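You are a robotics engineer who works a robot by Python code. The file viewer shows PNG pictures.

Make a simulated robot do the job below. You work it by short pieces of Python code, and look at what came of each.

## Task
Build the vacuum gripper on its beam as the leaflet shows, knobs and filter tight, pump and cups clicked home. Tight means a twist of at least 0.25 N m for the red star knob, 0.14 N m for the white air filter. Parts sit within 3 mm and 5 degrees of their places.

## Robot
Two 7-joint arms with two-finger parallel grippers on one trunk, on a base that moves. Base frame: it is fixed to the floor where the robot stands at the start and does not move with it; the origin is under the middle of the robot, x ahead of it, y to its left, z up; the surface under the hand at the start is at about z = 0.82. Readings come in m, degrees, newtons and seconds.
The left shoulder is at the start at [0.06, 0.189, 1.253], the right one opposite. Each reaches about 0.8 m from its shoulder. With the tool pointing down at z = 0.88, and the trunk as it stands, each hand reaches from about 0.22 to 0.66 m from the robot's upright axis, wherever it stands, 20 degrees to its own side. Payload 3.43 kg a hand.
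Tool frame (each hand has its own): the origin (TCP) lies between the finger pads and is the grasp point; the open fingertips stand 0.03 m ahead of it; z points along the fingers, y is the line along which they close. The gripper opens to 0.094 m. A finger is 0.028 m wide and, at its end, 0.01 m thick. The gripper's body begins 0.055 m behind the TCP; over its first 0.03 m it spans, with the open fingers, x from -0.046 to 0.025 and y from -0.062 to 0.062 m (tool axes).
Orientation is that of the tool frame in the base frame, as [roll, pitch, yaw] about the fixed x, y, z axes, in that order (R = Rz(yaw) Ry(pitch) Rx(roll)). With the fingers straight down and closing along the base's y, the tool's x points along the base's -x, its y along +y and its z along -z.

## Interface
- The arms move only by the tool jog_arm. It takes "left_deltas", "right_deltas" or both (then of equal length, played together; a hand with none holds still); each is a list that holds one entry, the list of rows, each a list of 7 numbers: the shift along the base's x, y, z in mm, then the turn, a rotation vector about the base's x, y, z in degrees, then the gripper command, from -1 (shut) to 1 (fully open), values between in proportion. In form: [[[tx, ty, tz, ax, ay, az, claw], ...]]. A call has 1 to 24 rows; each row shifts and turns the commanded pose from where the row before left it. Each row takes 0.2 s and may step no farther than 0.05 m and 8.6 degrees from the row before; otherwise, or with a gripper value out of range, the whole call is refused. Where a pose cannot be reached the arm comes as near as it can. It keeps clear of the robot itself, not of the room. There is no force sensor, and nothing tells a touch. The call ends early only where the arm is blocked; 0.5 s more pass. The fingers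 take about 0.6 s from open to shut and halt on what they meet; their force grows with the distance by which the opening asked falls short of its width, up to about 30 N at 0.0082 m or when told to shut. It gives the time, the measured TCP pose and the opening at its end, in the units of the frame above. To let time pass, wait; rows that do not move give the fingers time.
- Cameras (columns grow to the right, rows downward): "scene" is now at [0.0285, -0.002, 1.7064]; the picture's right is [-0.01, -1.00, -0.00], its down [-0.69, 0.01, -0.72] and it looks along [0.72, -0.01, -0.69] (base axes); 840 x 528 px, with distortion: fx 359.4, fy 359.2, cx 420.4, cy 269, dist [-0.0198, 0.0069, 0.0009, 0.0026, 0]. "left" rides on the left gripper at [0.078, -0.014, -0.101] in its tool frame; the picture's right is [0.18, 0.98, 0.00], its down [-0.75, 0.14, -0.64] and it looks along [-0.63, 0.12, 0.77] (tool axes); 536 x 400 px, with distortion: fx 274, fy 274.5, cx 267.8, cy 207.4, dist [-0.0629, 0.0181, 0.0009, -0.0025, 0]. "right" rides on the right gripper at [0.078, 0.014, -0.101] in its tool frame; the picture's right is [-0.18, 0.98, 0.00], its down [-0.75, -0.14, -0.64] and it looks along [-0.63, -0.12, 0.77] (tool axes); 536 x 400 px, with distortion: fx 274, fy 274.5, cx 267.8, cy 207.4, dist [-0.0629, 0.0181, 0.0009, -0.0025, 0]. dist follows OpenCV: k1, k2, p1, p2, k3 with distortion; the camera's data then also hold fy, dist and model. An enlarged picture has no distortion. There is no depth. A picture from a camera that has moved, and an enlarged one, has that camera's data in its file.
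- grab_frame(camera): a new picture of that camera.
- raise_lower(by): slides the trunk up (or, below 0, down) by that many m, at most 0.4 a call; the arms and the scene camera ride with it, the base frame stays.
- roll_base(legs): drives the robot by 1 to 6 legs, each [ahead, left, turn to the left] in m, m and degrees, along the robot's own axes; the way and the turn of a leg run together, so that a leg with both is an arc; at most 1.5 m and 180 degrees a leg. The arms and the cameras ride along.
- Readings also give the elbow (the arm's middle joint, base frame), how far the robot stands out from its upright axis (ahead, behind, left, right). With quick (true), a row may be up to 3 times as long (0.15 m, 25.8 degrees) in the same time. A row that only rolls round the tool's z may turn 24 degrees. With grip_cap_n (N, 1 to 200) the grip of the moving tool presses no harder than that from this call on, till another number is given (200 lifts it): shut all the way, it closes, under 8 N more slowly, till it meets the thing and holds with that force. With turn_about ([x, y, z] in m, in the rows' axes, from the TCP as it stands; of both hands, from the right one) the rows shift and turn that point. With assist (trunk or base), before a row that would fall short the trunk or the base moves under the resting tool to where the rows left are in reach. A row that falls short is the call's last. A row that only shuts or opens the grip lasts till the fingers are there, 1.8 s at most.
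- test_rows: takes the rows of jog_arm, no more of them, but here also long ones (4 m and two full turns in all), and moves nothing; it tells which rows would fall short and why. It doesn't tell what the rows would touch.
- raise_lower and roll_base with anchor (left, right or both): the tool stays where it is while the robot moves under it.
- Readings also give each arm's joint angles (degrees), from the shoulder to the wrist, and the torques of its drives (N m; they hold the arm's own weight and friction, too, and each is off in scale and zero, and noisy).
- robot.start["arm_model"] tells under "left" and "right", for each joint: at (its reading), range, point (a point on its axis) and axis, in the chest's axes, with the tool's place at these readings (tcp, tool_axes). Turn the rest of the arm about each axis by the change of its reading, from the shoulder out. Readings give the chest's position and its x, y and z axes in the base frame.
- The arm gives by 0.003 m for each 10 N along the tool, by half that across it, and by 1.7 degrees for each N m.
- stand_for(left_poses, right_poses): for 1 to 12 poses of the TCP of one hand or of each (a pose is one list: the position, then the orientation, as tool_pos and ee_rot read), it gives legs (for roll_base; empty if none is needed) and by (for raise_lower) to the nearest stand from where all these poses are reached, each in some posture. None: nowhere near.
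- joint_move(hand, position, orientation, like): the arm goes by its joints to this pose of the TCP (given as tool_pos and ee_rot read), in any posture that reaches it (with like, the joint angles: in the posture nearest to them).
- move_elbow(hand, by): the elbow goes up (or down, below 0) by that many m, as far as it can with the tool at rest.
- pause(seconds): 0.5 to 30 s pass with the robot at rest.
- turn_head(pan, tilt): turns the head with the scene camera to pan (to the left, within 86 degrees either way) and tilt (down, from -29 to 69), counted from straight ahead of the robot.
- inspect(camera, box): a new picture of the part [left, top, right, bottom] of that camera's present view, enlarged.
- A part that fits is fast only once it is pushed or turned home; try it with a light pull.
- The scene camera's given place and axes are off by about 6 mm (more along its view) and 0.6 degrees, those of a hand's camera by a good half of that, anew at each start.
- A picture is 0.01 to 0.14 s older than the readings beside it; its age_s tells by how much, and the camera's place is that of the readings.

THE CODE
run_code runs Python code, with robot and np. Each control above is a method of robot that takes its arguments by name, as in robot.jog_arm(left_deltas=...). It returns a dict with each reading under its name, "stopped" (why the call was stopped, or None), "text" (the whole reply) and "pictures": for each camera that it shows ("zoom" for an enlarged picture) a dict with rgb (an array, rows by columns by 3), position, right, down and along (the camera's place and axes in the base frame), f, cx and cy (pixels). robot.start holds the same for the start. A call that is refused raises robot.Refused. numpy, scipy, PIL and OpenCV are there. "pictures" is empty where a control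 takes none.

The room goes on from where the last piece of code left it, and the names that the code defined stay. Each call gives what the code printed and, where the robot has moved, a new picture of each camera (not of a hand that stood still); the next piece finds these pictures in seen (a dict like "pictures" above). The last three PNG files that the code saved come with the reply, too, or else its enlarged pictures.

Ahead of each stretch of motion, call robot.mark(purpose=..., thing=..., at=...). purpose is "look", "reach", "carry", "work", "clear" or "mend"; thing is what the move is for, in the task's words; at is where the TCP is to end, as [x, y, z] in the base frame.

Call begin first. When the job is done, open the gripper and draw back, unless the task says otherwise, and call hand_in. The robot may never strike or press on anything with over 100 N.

Request:
begin()

```text
The code runs in /workdir/runs/start0.
time: 0.0
left_tool_pos: [0.3849, 0.1506, 1.1478]
left_ee_rot: [180.0, 0.1, 180.0]
left_width: 0.0938
left_joint angles: [-6.5, 9.4, 16.0, 114.5, 0.1, 40.0, 6.5]
left_joint torques: [0.38, -6.21, -6.06, -4.58, 0.11, -0.02, 0.02]
left_elbow: [0.1862, 0.1752, 1.5343]
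right_tool_pos: [0.3235, -0.4338, 1.1159]
right_ee_rot: [-179.9, 0.1, 180.0]
right_width: 0.0938
right_joint angles: [43.0, 18.4, 14.9, 109.6, 0.0, 36.9, -43.0]
right_joint torques: [0.51, -8.07, -6.53, -2.73, -0.08, 0.02, -0.14]
right_elbow: [0.1806, -0.303, 1.5173]
trunk travel left (down, up): [-0.825, 0.165]
robot x, y, heading: [0.0002, 0.0027, 0.1]
stands out: [0.432, 0.23, 0.26, 0.495]
chest position: [0.0015, -0.0019, 1.2526]
chest axes: [[1.0, 0.0, -0.0011], [0.0, 1.0, 0.0008], [0.0011, -0.0008, 1.0]]
head pan, tilt: [-0.5, 43.6]
at 0 s; pictures: scene, right, left
```

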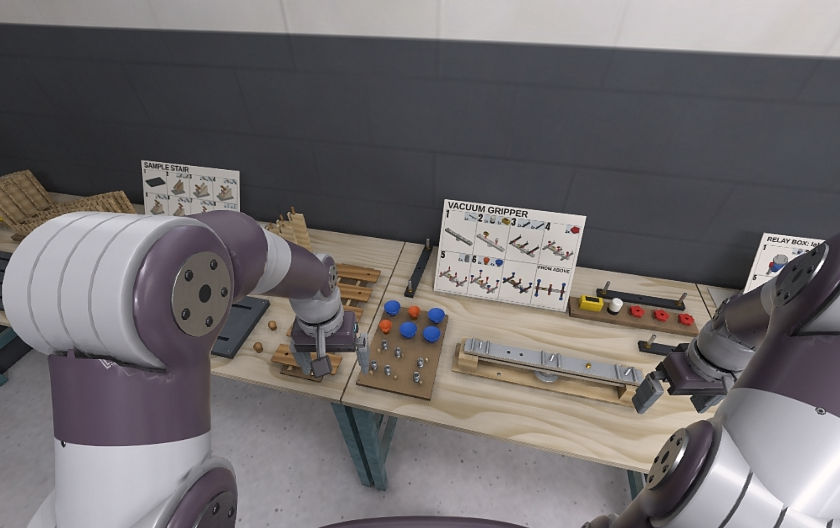

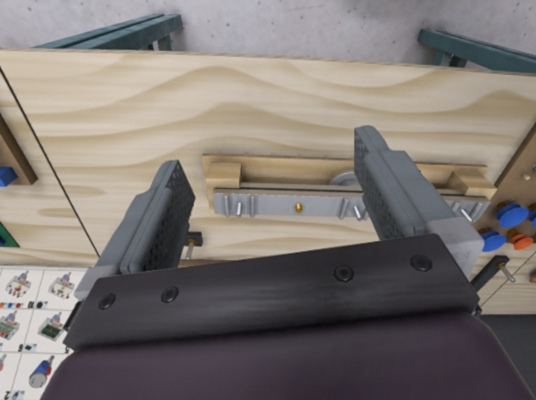

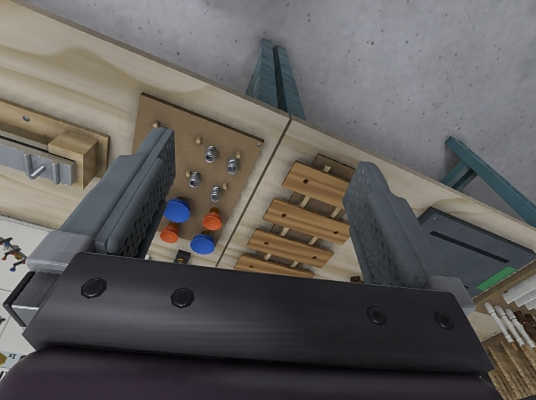

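```python
import json
print(robot.start.keys())
print({k:v for k,v in robot.start['pictures']['scene'].items() if k!='rgb'})
from PIL import Image
r=robot.inspect(camera='scene', box=[428,190,594,316])
print(r['text'])
z=r['pictures']['zoom']; print(z['rgb'].shape, {k:v for k,v in z.items() if k!='rgb'})
Image.fromarray(z['rgb']).save('a.png')
r=robot.inspect(camera='scene', box=[345,225,465,410])
Image.fromarray(r['pictures']['zoom']['rgb']).save('b.png')
r=robot.inspect(camera='scene', box=[440,270,720,420])
Image.fromarray(r['pictures']['zoom']['rgb']).save('c.png')
```

```text
dict_keys(['stopped', 'text', 'time', 'left_tool_pos', 'left_ee_rot', 'left_width', 'left_joint angles', 'left_joint torques', 'left_elbow', 'right_tool_pos', 'right_ee_rot', 'right_width', 'right_joint angles', 'right_joint torques', 'right_elbow', 'trunk travel left (down, up)', 'robot x, y, heading', 'stands out', 'chest position', 'chest axes', 'head pan, tilt', 'pictures', 'arm_model'])
{'position': array([ 0.0285, -0.002 ,  1.7064]), 'right': array([-8.3e-03, -1.0e+00, -8.0e-04]), 'down': array([-0.6906,  0.0063, -0.7232]), 'along': array([ 0.7232, -0.0055, -0.6906]), 'f': 359.4, 'cx': 420.4, 'cy': 269.0, 'fy': 359.2, 'dist': array([-0.0198,  0.0069,  0.0009,  0.0026,  0.    ]), 'model': 'radial', 'age_s': 0.091}
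4.16 times; it has an f, cx and cy of its own
(526, 840, 3) {'position': array([ 0.0285, -0.002 ,  1.7064]), 'right': array([-8.3e-03, -1.0e+00, -8.0e-04]), 'down': array([-0.6906,  0.0063, -0.7232]), 'along': array([ 0.7232, -0.0055, -0.6906]), 'f': 1495.2, 'cx': 42.4, 'cy': 330.2, 'age_s': 0.091}
at 0 s; pictures: a.png, b.png, c.png
```

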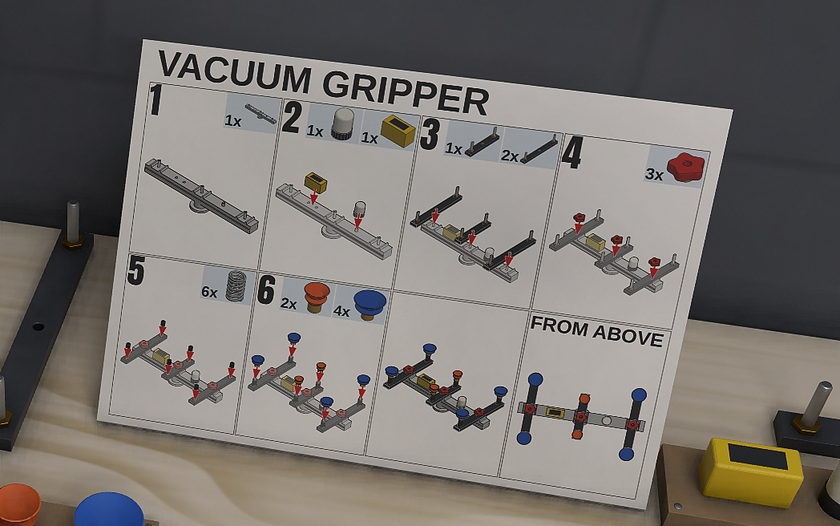

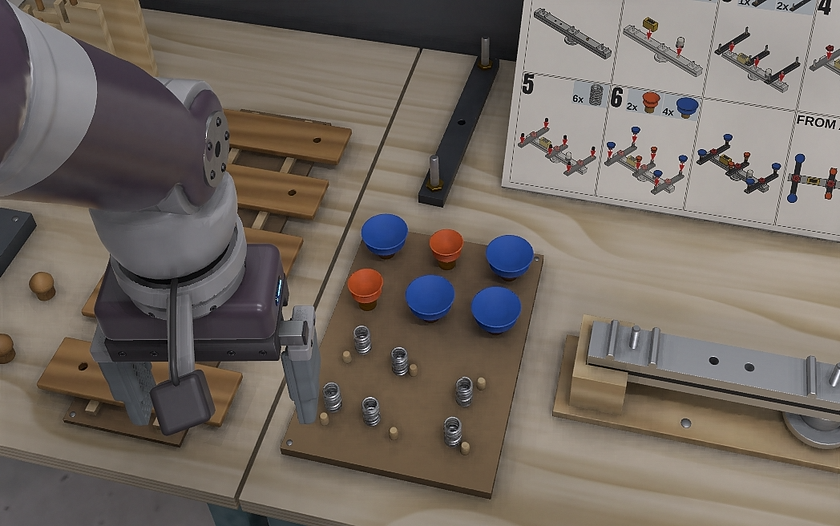

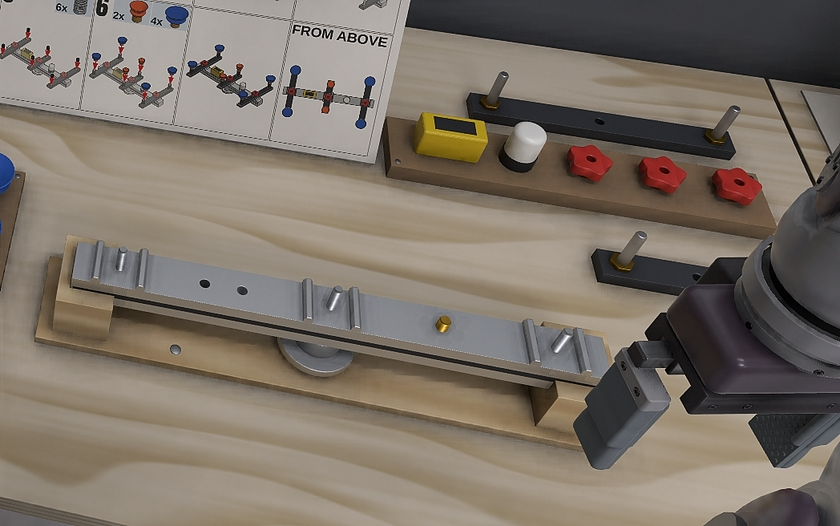

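```python
def zoom(cam, box, name=None):
    r=robot.inspect(camera=cam, box=list(box))
    z=r['pictures']['zoom']
    if name: Image.fromarray(z['rgb']).save(name)
    return z
import cv2
def big(z,name,s=2):
    Image.fromarray(cv2.resize(z['rgb'],None,fx=s,fy=s,interpolation=cv2.INTER_CUBIC)).save(name)
z=zoom('scene',[436,200,516,260]); print(z['f']/359.4); big(z,'a.png',1.6)
z=zoom('scene',[505,210,590,270]); big(z,'b.png',1.6)
z=zoom('scene',[430,245,580,315]); big(z,'c.png',1.8)
```

```text
8.740400667779634
at 0 s; pictures: a.png, b.png, c.png
```

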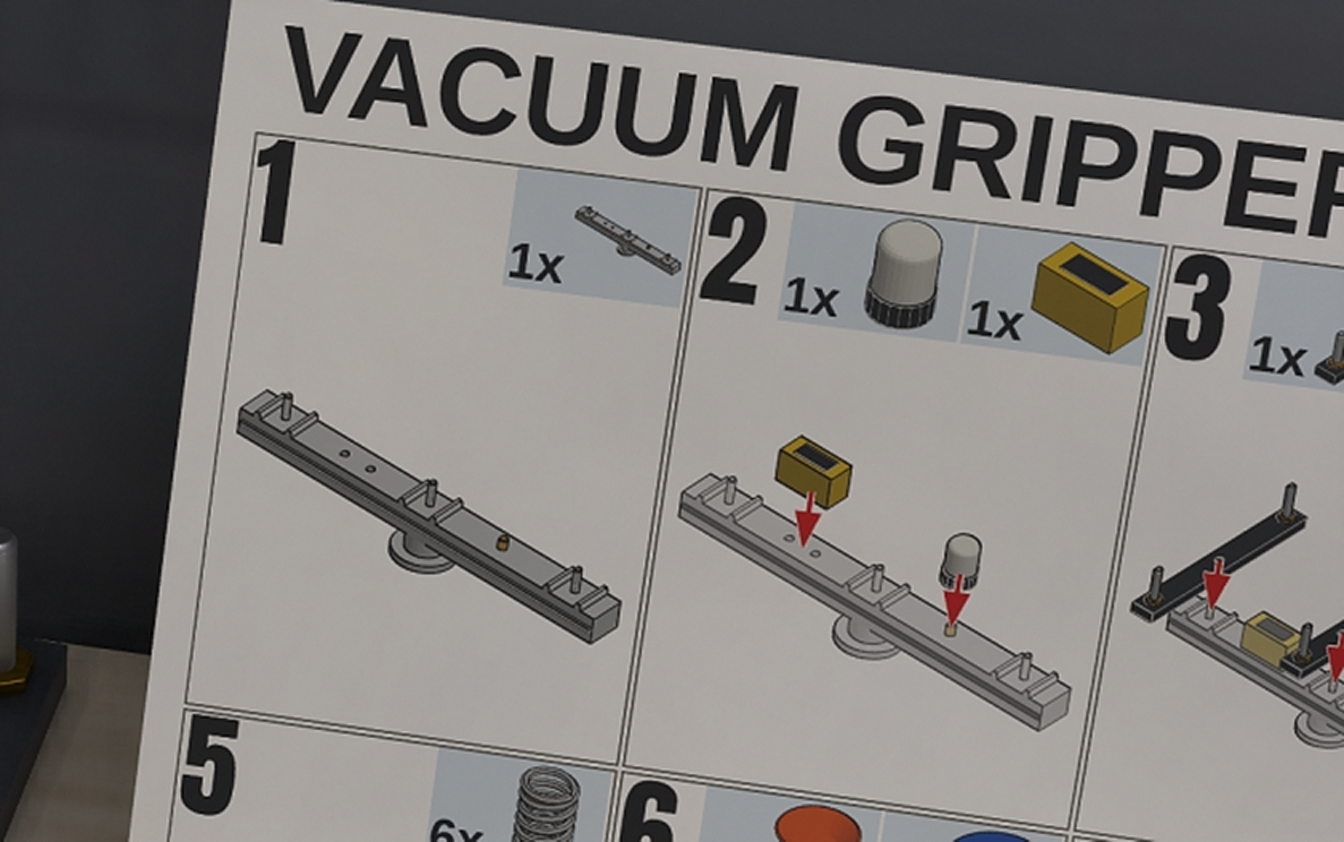

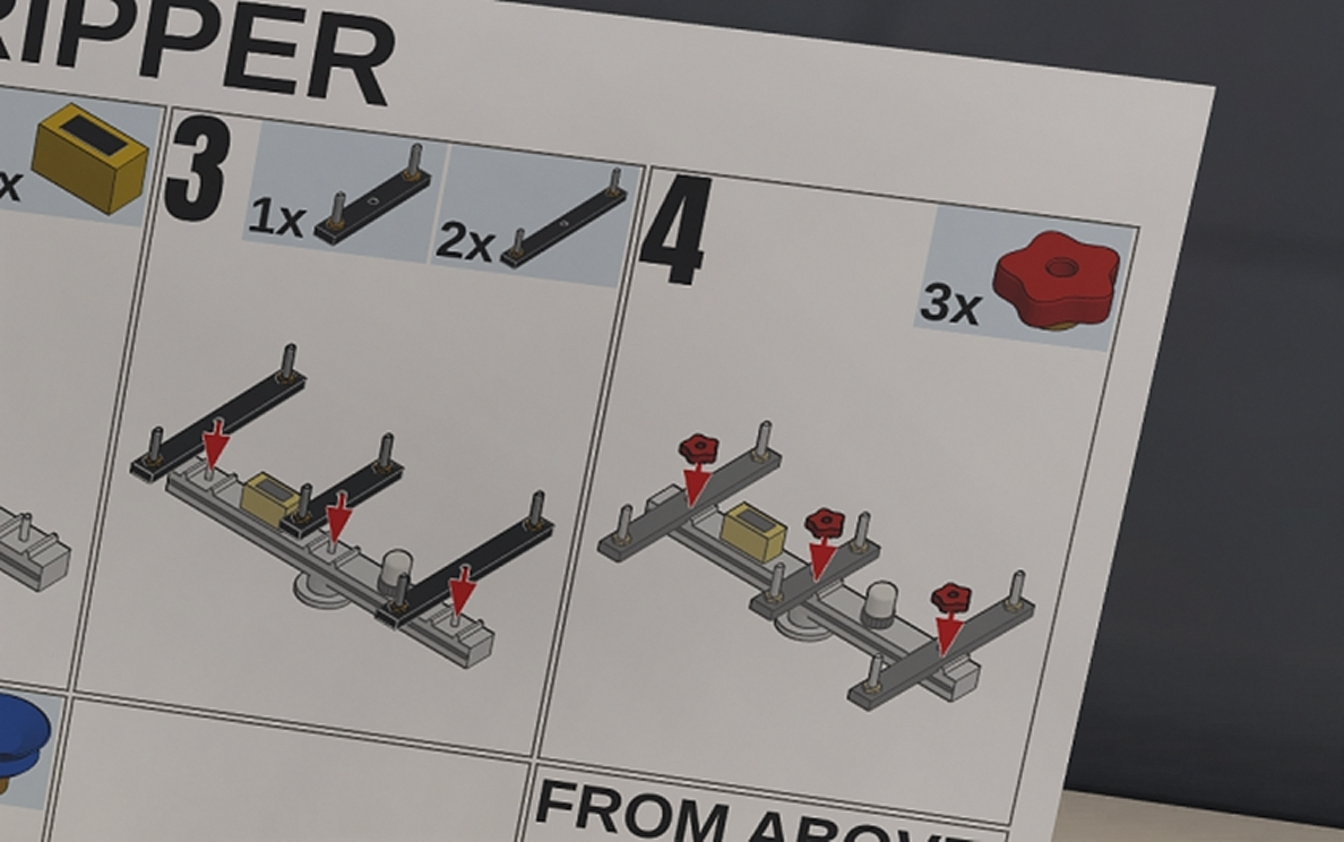

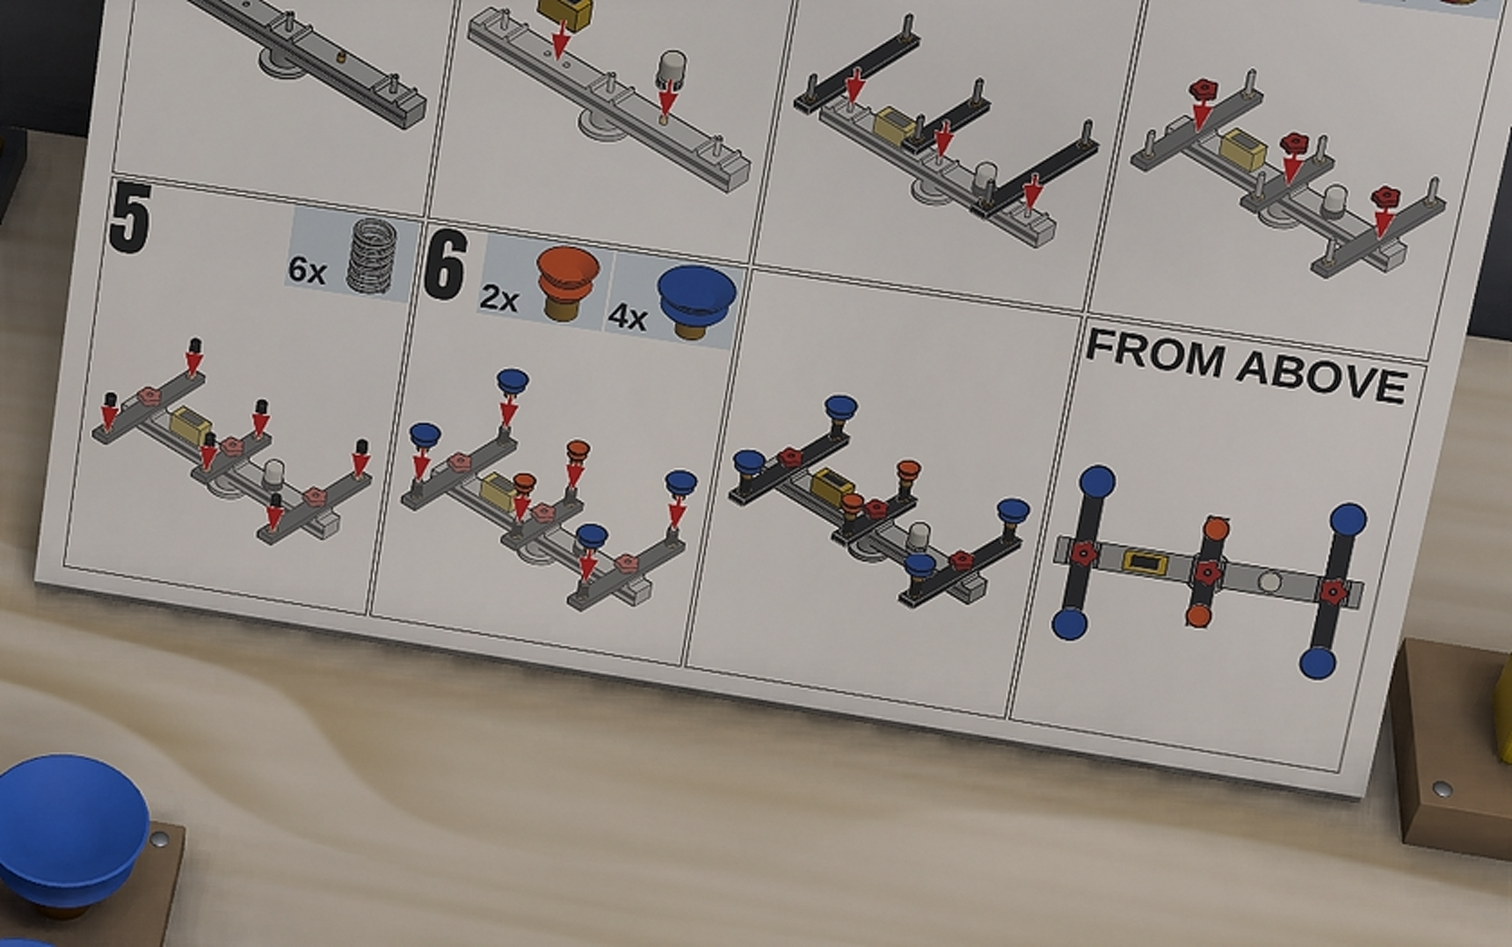

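```python
print(json.dumps(robot.start['arm_model'],default=lambda o:np.asarray(o).tolist()))
Z={}
Z['s_beamL']=z=zoom('scene',[450,325,560,394]); big(z,'a.png',1.5)
Z['s_beamR']=z=zoom('scene',[545,335,655,404]); big(z,'b.png',1.5)
Z['s_tray']=z=zoom('scene',[565,270,705,358]); big(z,'c.png',1.5)
```

```text
{"left": {"at": [-6.53, 9.43, 16.03, 114.52, 0.05, 39.96, 6.48], "range": [[-129.0, 129.0], [-18.0, 155.0], [-26.0, 95.0], [2.0, 147.0], [-164.0, 164.0], [-115.0, 55.0], [-172.0, 172.0]], "point": [[0.0587, 0.1897, -0.0997], [0.0586, 0.1898, 0.0003], [0.0843, 0.187, 0.157], [0.1831, 0.1758, 0.2855], [0.2648, 0.1664, 0.2416], [0.3824, 0.1528, 0.1009], [0.3826, 0.1527, 0.0309]], "axis": [[-0.0011, 0.0008, 1.0], [0.1137, 0.9935, -0.0007], [0.1137, 0.9935, -0.0007], [0.1137, 0.9935, -0.0007], [-0.6396, 0.0737, 0.7651], [0.113, 0.9936, -0.0012], [-0.0019, 0.0015, 1.0]], "slides": [false, false, false, false, false, false, false], "tcp": [0.3828, 0.1525, -0.1041], "tool_axes": [[-1.0, 0.0002, -0.0019], [0.0002, 1.0, -0.0015], [0.0019, -0.0015, -1.0]]}, "right": {"at": [42.98, 18.39, 14.93, 109.62, 0.04, 36.9, -43.02], "range": [[-129.0, 129.0], [-18.0, 155.0], [-26.0, 95.0], [2.0, 147.0], [-164.0, 164.0], [-115.0, 55.0], [-172.0, 172.0]], "point": [[0.0587, -0.1879, -0.0994], [0.0586, -0.1878, 0.0006], [0.0951, -0.2219, 0.1513], [0.1799, -0.301, 0.2651], [0.2384, -0.3555, 0.2171], [0.3197, -0.4312, 0.0705], [0.3199, -0.4313, 0.0005]], "axis": [[0.0011, -0.0008, -1.0], [0.6817, 0.7316, 0.0002], [0.6817, 0.7316, 0.0002], [0.6817, 0.7316, 0.0002], [0.4419, -0.4116, -0.7971], [0.6822, 0.7312, 0.0006], [0.0036, -0.0025, -1.0]], "slides": [false, false, false, false, false, false, false], "tcp": [0.3204, -0.4317, -0.1345], "tool_axes": [[-1.0, -0.0001, -0.0036], [-0.0001, 1.0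, -0.0025], [0.0036, -0.0025, -1.0]]}}
at 0 s; pictures: a.png, b.png, c.png
```

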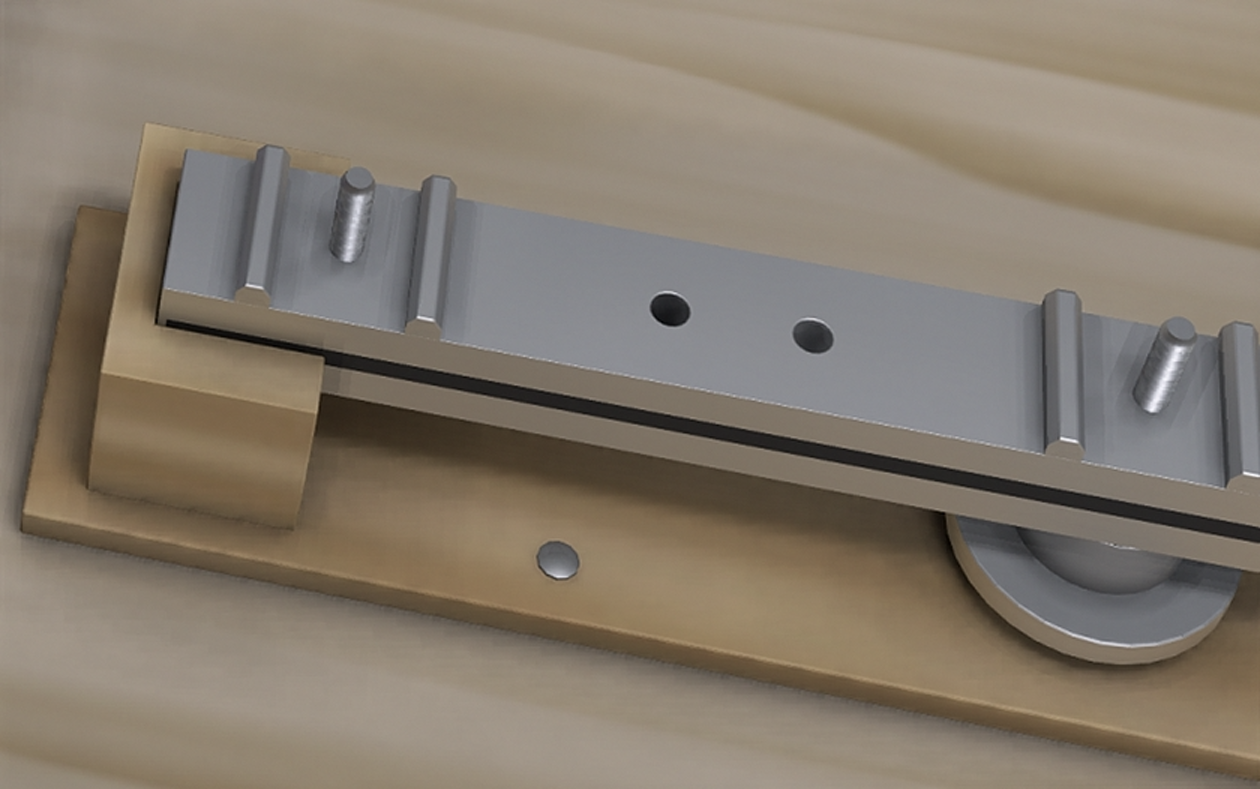

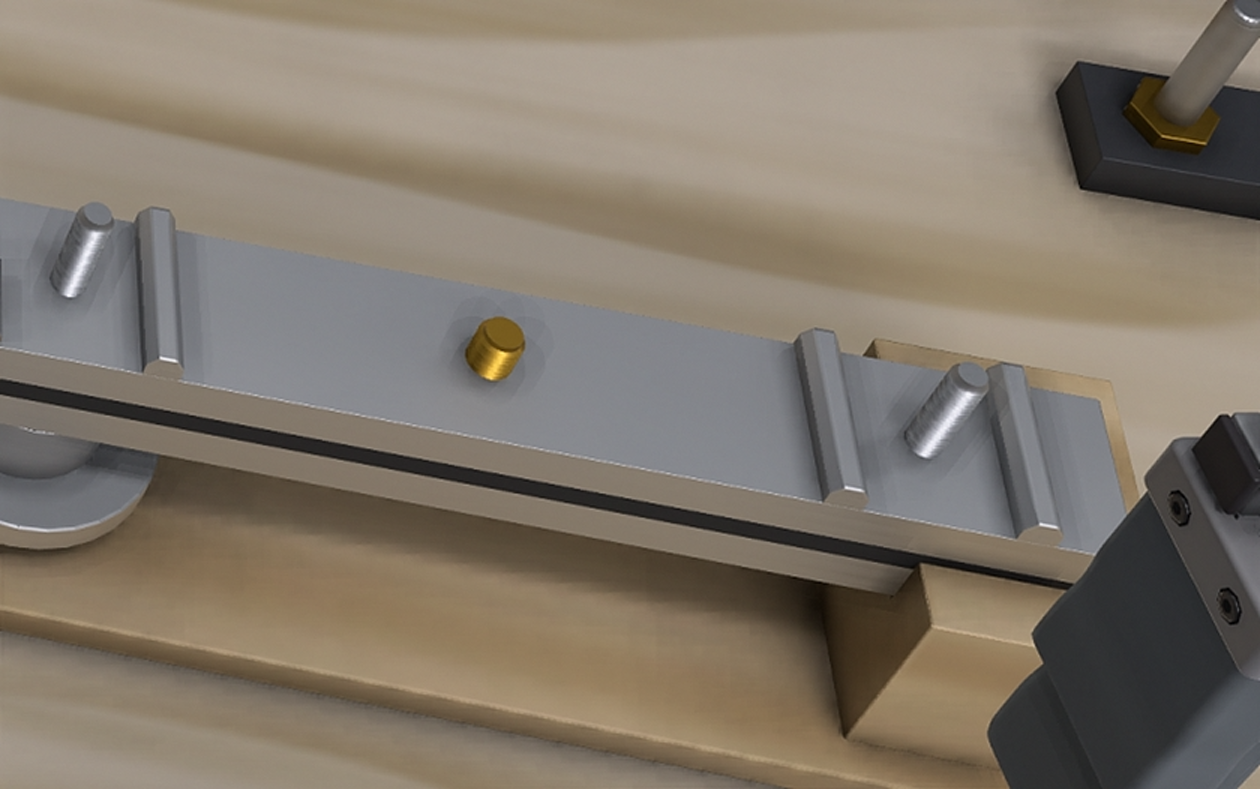

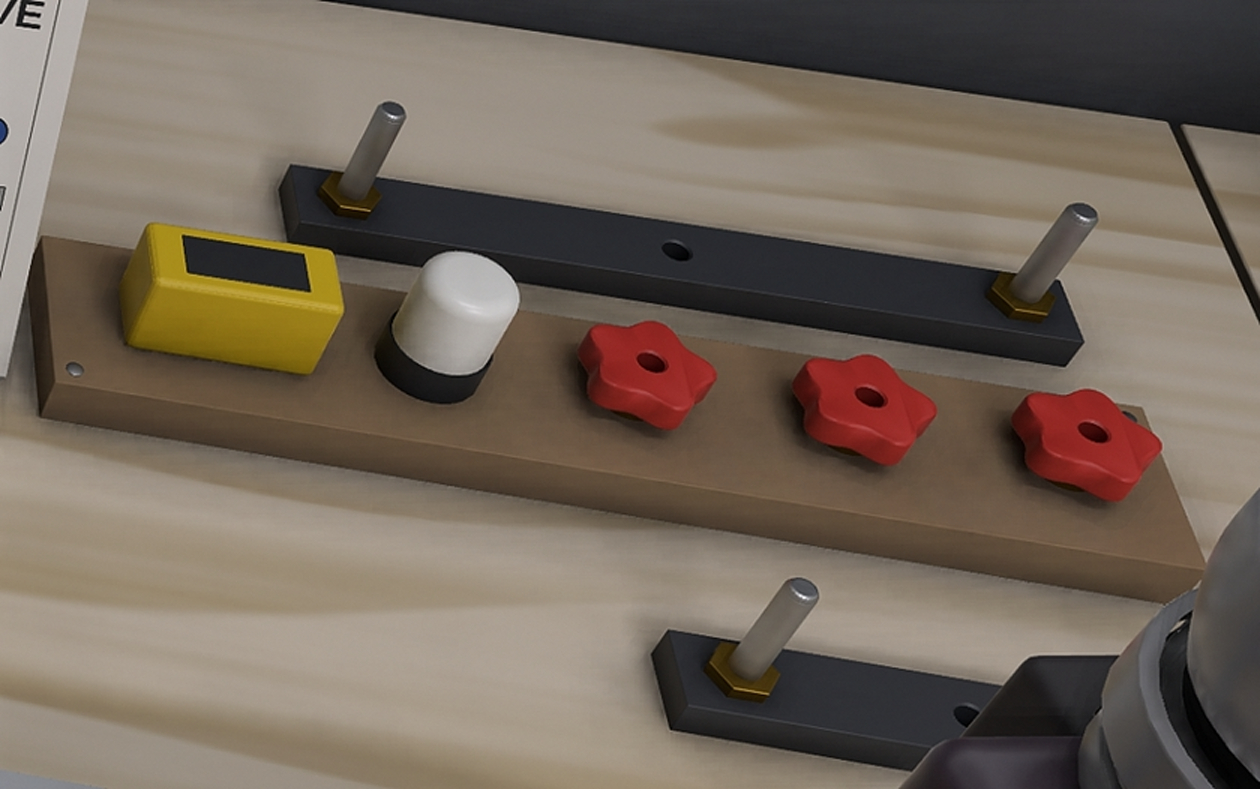

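```python
Z['r_beam']=z=zoom('right',[195,140,375,250]); big(z,'a.png',2); print(z['rgb'].shape,z['f'])
Z['l_tray']=z=zoom('left',[135,85,285,270]); big(z,'b.png',2)
Z['s_cups']=z=zoom('scene',[350,295,455,405]); big(z,'c.png',2)
```

```text
(396, 536, 3) 805.8
at 0 s; pictures: a.png, b.png, c.png
```

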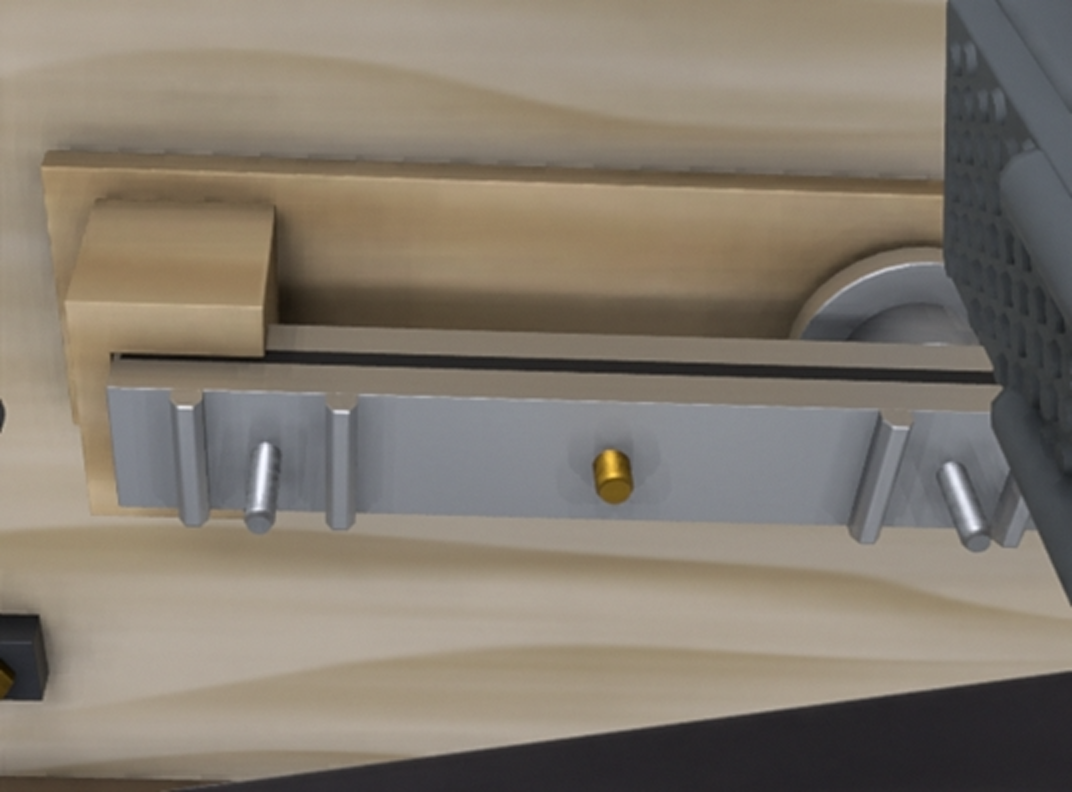

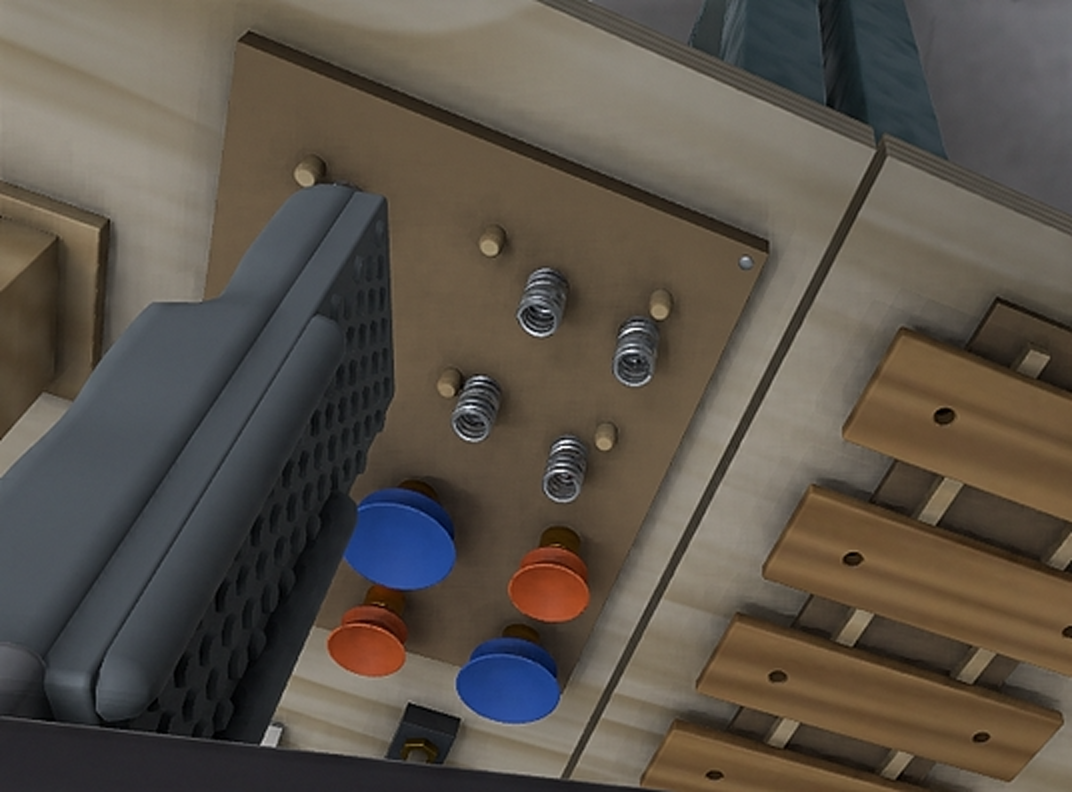

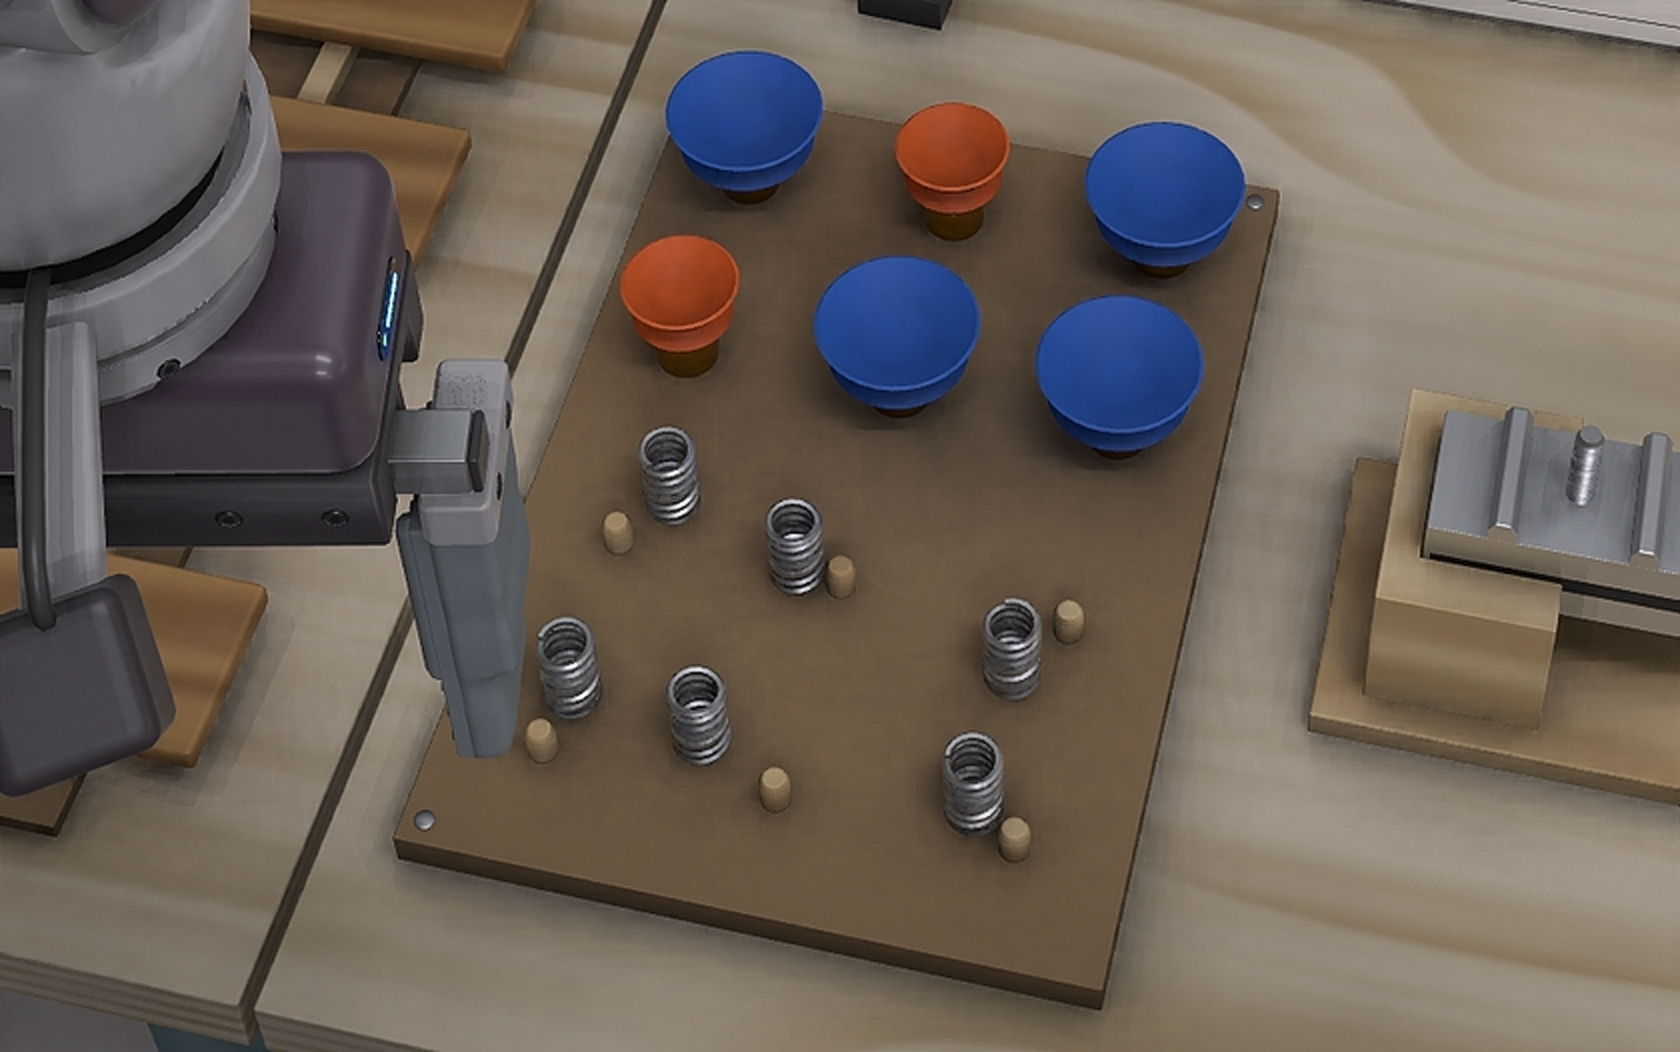

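```python
from scipy.spatial.transform import Rotation as Rot
np.set_printoptions(precision=4,suppress=True,linewidth=160)
def camR(p): 
    M=np.stack([p['right'],p['down'],p['along']],1)
    U,_,Vt=np.linalg.svd(M); return U@Vt
def ray(p,u,v,s=1):
    if s!=1: u=(u+.5)/s-.5; v=(v+.5)/s-.5
    fy=p.get('fy',p['f'])
    if 'dist' in p:
        K=np.array([[p['f'],0,p['cx']],[0,fy,p['cy']],[0,0,1]])
        x,y=cv2.undistortPoints(np.array([[[u,v]]],float),K,np.array(p['dist']))[0,0]
    else: x,y=(u-p['cx'])/p['f'],(v-p['cy'])/fy
    d=camR(p)@np.array([x,y,1.]); return np.array(p['position']),d/np.linalg.norm(d)
def onz(p,u,v,z,s=1):
    o,d=ray(p,u,v,s); return o+d*(z-o[2])/d[2]
def tri(*rays):
    A=np.zeros((3,3));b=np.zeros(3)
    for o,d in rays:
        M=np.eye(3)-np.outer(d,d);A+=M;b+=M@o
    X=np.linalg.solve(A,b)
    return X,[round(1000*np.linalg.norm(np.cross(X-o,d)),2) for o,d in rays]
def proj(p,X,s=1):
    X=np.atleast_2d(X).astype(float); c=(X-p['position'])@camR(p)
    fy=p.get('fy',p['f'])
    if 'dist' in p:
        K=np.array([[p['f'],0,p['cx']],[0,fy,p['cy']],[0,0,1]])
        uv=cv2.projectPoints(c,np.zeros(3),np.zeros(3),K,np.array(p['dist']))[0][:,0]
    else: uv=np.stack([p['f']*c[:,0]/c[:,2]+p['cx'],fy*c[:,1]/c[:,2]+p['cy']],1)
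    return (uv+.5)*s-.5
sR,sL,rb,lt,sc,st=Z['s_beamR'],Z['s_beamL'],Z['r_beam'],Z['l_tray'],Z['s_cups'],Z['s_tray']
print('stud R top',tri(ray(sR,968,377,1.5),ray(rb,259,521,2)))
print('stud M top',tri(ray(sR,95,214,1.5),ray(rb,977,541,2)))
print('nipple top',tri(ray(sR,502,333,1.5),ray(rb,615,490,2)))
print('nipple base',tri(ray(sR,489,360,1.5),ray(rb,611,464,2)))
print('block corner',tri(ray(sR,931,625,1.5),ray(rb,264,306,2)))
print('tray rivet',tri(ray(sc,425,820,2),ray(lt,746,262,2)))
print('spring1',tri(ray(sc,667,449,2),ray(lt,563,484,2)))
print('spring2',tri(ray(sc,793,521,2),ray(lt,471,424,2)))
print('spring3',tri(ray(sc,566,640,2),ray(lt,634,368,2)))
print('spring4',tri(ray(sc,696,690,2),ray(lt,538,318,2)))
print('orange1',tri(ray(sc,680,283,2),ray(lt,549,592,2)))
print('orange2',tri(ray(sc,952,147,2),ray(lt,367,649,2)))
print('blue1',tri(ray(sc,744,110,2),ray(lt,508,688,2)))
```

```text
stud R top (array([ 0.4778, -0.5024,  0.9448]), [np.float64(1.72), np.float64(1.72)])
stud M top (array([ 0.5289, -0.3375,  0.9296]), [np.float64(1.42), np.float64(1.42)])
nipple top (array([ 0.504 , -0.4218,  0.9208]), [np.float64(1.26), np.float64(1.26)])
nipple base (array([ 0.5033, -0.4219,  0.9114]), [np.float64(1.01), np.float64(1.01)])
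block corner (array([ 0.4423, -0.4944,  0.9093]), [np.float64(0.19), np.float64(0.19)])
tray rivet (array([0.5279, 0.1619, 0.812 ]), [np.float64(2.16), np.float64(2.16)])
spring1 (array([0.6229, 0.0974, 0.8565]), [np.float64(2.21), np.float64(2.21)])
spring2 (array([0.5971, 0.0586, 0.8577]), [np.float64(2.44), np.float64(2.44)])
spring3 (array([0.562 , 0.1219, 0.8515]), [np.float64(2.32), np.float64(2.32)])
spring4 (array([0.5442, 0.0834, 0.8542]), [np.float64(2.51), np.float64(2.51)])
orange1 (array([0.6715, 0.096 , 0.8735]), [np.float64(2.6), np.float64(2.6)])
orange2 (array([0.7271, 0.0136, 0.8702]), [np.float64(2.74), np.float64(2.74)])
blue1 (array([0.7397, 0.0799, 0.8732]), [np.float64(2.3), np.float64(2.3)])
at 0 s; pictures: none, as the robot has not moved
```

```python
S0=robot.start['pictures']['scene']; L0=robot.start['pictures']['left']; R0=robot.start['pictures']['right']
def P(n,x): print(n,np.round(x,4))
for n,(u,v) in dict(edge1=(215,372),edge2=(341,401),edge3=(500,437),edge4=(645,471),back1=(405,242),back2=(697,284),leafBL=(434,289),leafBR=(565,311),armA_n=(408,297),armA_f=(428,247)).items():
    P(n,onz(S0,u,v,0.82))
for n,(u,v) in dict(pump=(245,262),filt=(467,283),k1=(652,362),k2=(870,397),k3=(1094,432)).items(): P(n,onz(st,u,v,0.865,1.5))
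for n,(u,v) in dict(armB=(677,250),armBl=(350,192),armBr=(1020,294),armS=(967,714),armSl=(743,668)).items(): P(n,onz(st,u,v,0.832,1.5))
for zz in (0.89,0.90,0.91):
  for n,(u,v) in dict(studL=(345,250),h1=(670,308),h2=(813,335),studM=(1150,401)).items(): P(n,onz(sL,u,v,zz,1.5))
  for n,(u,v) in dict(studM=(66,284),nip=(489,360),studR=(922,445)).items(): P(n,onz(sR,u,v,zz,1.5))
  print()
zz=zoom('scene',[385,225,455,305]); big(zz,'a.png',1.5); Z['s_armA']=zz
zz=zoom('scene',[300,380,700,528]); big(zz,'b.png',1.5)
print(L0['position'],robot.start['left_tool_pos'],robot.start['left_ee_rot'])
```

```text
edge1 [0.5493 0.5642 0.82  ]
edge2 [0.4641 0.2009 0.82  ]
edge3 [ 0.3707 -0.1947  0.82  ]
edge4 [ 0.2925 -0.5088  0.82  ]
back1 [1.109  0.0495 0.82  ]
back2 [ 0.8743 -0.9574  0.82  ]
leafBL [ 0.8585 -0.0541  0.82  ]
leafBR [ 0.7591 -0.4672  0.82  ]
armA_n [0.8231 0.0331 0.82  ]
armA_f [ 1.0781 -0.039   0.82  ]
pump [ 0.7686 -0.5427  0.865 ]
filt [ 0.7582 -0.6164  0.865 ]
k1 [ 0.7223 -0.6649  0.865 ]
k2 [ 0.7065 -0.7313  0.865 ]
k3 [ 0.691  -0.7984  0.865 ]
armB [ 0.802  -0.7235  0.832 ]
armBl [ 0.8318 -0.6151  0.832 ]
armBr [ 0.7799 -0.8373  0.832 ]
armS [ 0.6037 -0.7267  0.832 ]
armSl [ 0.6217 -0.6632  0.832 ]
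studL [ 0.5794 -0.1655  0.89  ]
h1 [ 0.5628 -0.239   0.89  ]
h2 [ 0.5553 -0.2707  0.89  ]
studM [ 0.5372 -0.3439  0.89  ]
studM [ 0.5376 -0.3438  0.89  ]
nip [ 0.5172 -0.4339  0.89  ]
studR [ 0.4952 -0.5225  0.89  ]

studL [ 0.5726 -0.1635  0.9   ]
h1 [ 0.5563 -0.2361  0.9   ]
h2 [ 0.5488 -0.2674  0.9   ]
studM [ 0.5309 -0.3397  0.9   ]
studM [ 0.5313 -0.3396  0.9   ]
nip [ 0.5112 -0.4286  0.9   ]
studR [ 0.4894 -0.5161  0.9   ]

studL [ 0.5659 -0.1615  0.91  ]
h1 [ 0.5497 -0.2332  0.91  ]
h2 [ 0.5424 -0.2641  0.91  ]
studM [ 0.5247 -0.3355  0.91  ]
studM [ 0.5251 -0.3354  0.91  ]
nip [ 0.5052 -0.4233  0.91  ]
studR [ 0.4837 -0.5098  0.91  ]

[0.3085 0.137  1.2491] [0.3849, 0.1506, 1.1478] [180.0, 0.1, 180.0]
at 0 s; pictures: a.png, b.png
```

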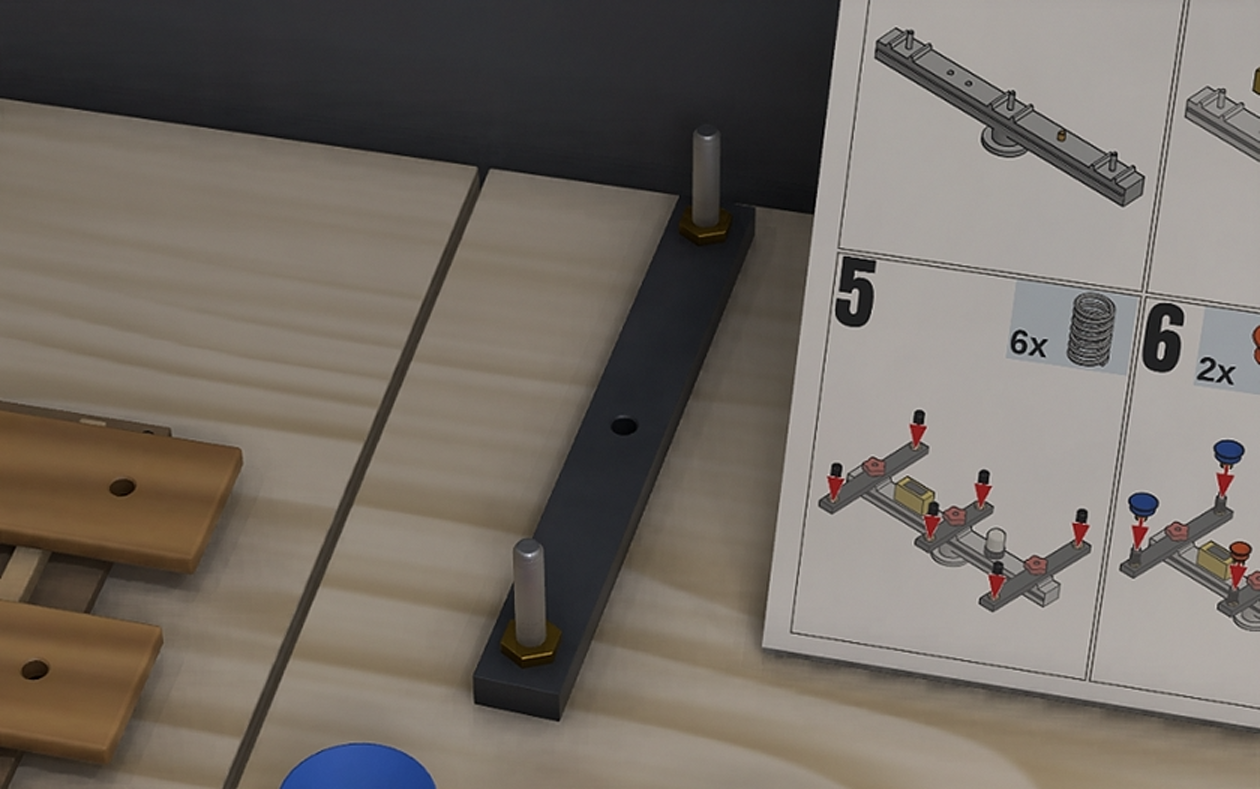

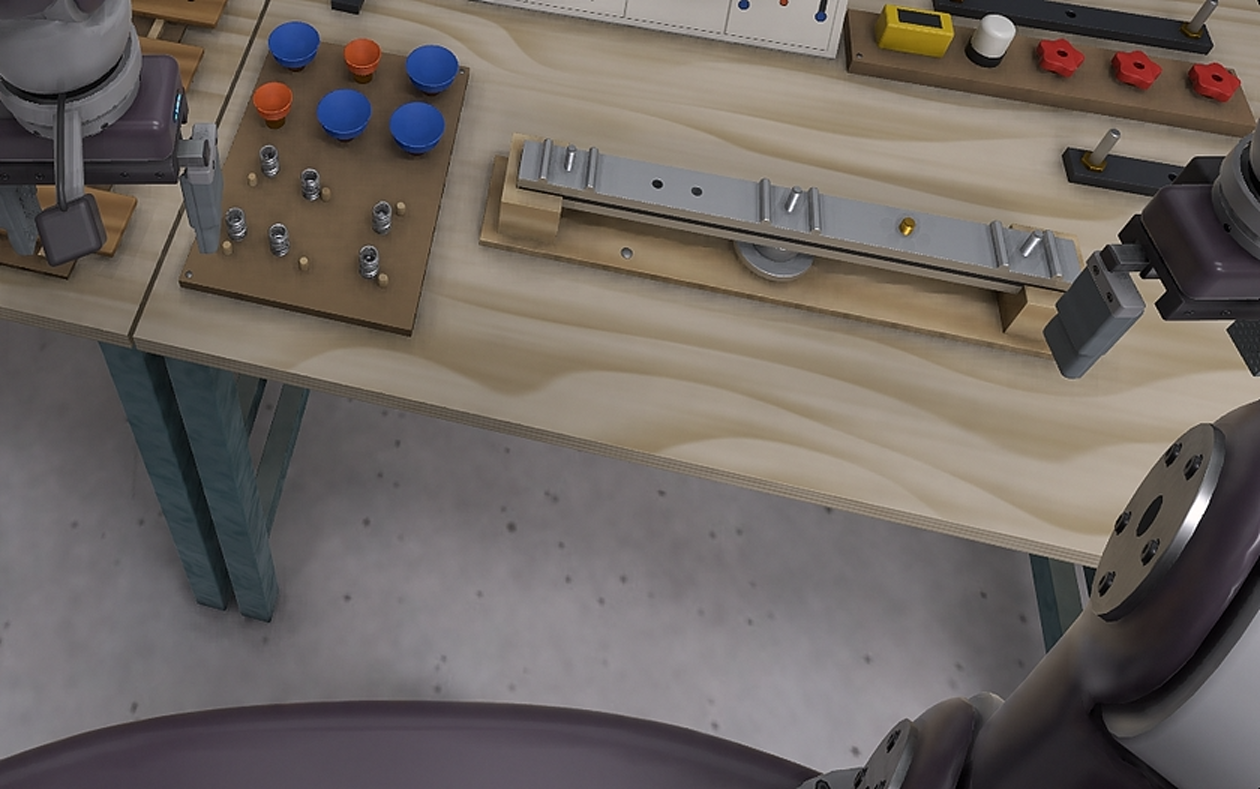

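```python
def Rof(rpy): return Rot.from_euler('xyz',rpy,degrees=True).as_matrix()
s=robot.start
for h,p in (('left',L0),('right',R0)):
    R=Rof(s[h+'_ee_rot']); t=np.array(s[h+'_tool_pos'])
    print(h,R.T@(p['position']-t)); print(R.T@camR(p))
    print(p['position'],p['right'],p['down'],p['along'])
r=robot.grab_frame(camera='left'); print(r['text']); print(r.keys()); print(r['pictures']['left']['position'])
TH=np.radians(-13.3); F=np.array([np.cos(TH),np.sin(TH),0]); Lf=np.array([-np.sin(TH),np.cos(TH),0]); UP=np.array([0,0,1.])
def W(f,l,z): return f*F+l*Lf+z*UP
def T(x): x=np.asarray(x); return np.stack([x@F,x@Lf,x[...,2]],-1)
def pose(f,l,z,yaw): return [float(v) for v in W(f,l,z)]+[180,0,float((180-13.3+yaw+180)%360-180)]
rp=[pose(.873,-.351,.88,90),pose(.88,-.425,.88,0),pose(.856,-.618,.88,0),pose(.947,-.52,.853,90),pose(.754,-.568,.853,90),pose(.595,-.39,.93,0),pose(.595,-.03,.93,0)]
print(robot.stand_for(right_poses=rp))
print(robot.stand_for(left_poses=[pose(.915,.216,.853,0)]))
print(robot.stand_for(left_poses=[pose(.915,.216,.853,0),pose(.595,-.03,.93,0)],right_poses=rp))
```

```text
left [ 0.0762 -0.0136 -0.1014]
[[ 0.1827 -0.7555 -0.6292]
 [ 0.9832  0.1414  0.1157]
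 [ 0.0016 -0.6397  0.7686]]
[0.3085 0.137  1.2491] [-0.1827  0.9831 -0.0019] [0.7543 0.1414 0.6411] [ 0.6305  0.1156 -0.7675]
right [ 0.0792  0.0156 -0.1007]
[[-0.1851 -0.7536 -0.6308]
 [ 0.9827 -0.1428 -0.1178]
 [-0.0013 -0.6417  0.767 ]]
[ 0.2441 -0.418   1.2164] [ 0.1851  0.9827 -0.0001] [ 0.7525 -0.1417  0.6432] [ 0.6322 -0.1191 -0.7657]
taken
dict_keys(['stopped', 'text', 'taken', 'pictures'])
[0.3085 0.137  1.2491]
{'stopped': None, 'text': 'legs: [[0.225, -0.3, 0.0], [0.0, 0.0, 15.0]]\nby: -0.2', 'legs': [[0.225, -0.3, 0.0], [0.0, 0.0, 15.0]], 'by': -0.2, 'pictures': {}}
{'stopped': None, 'text': 'legs: [[0.375, -0.075, 0.0], [0.0, 0.0, -15.0]]\nby: -0.1', 'legs': [[0.375, -0.075, 0.0], [0.0, 0.0, -15.0]], 'by': -0.1, 'pictures': {}}
{'stopped': None, 'text': 'legs: None\nby: None', 'legs': None, 'by': None, 'pictures': {}}
at 0 s; pictures: scene
```

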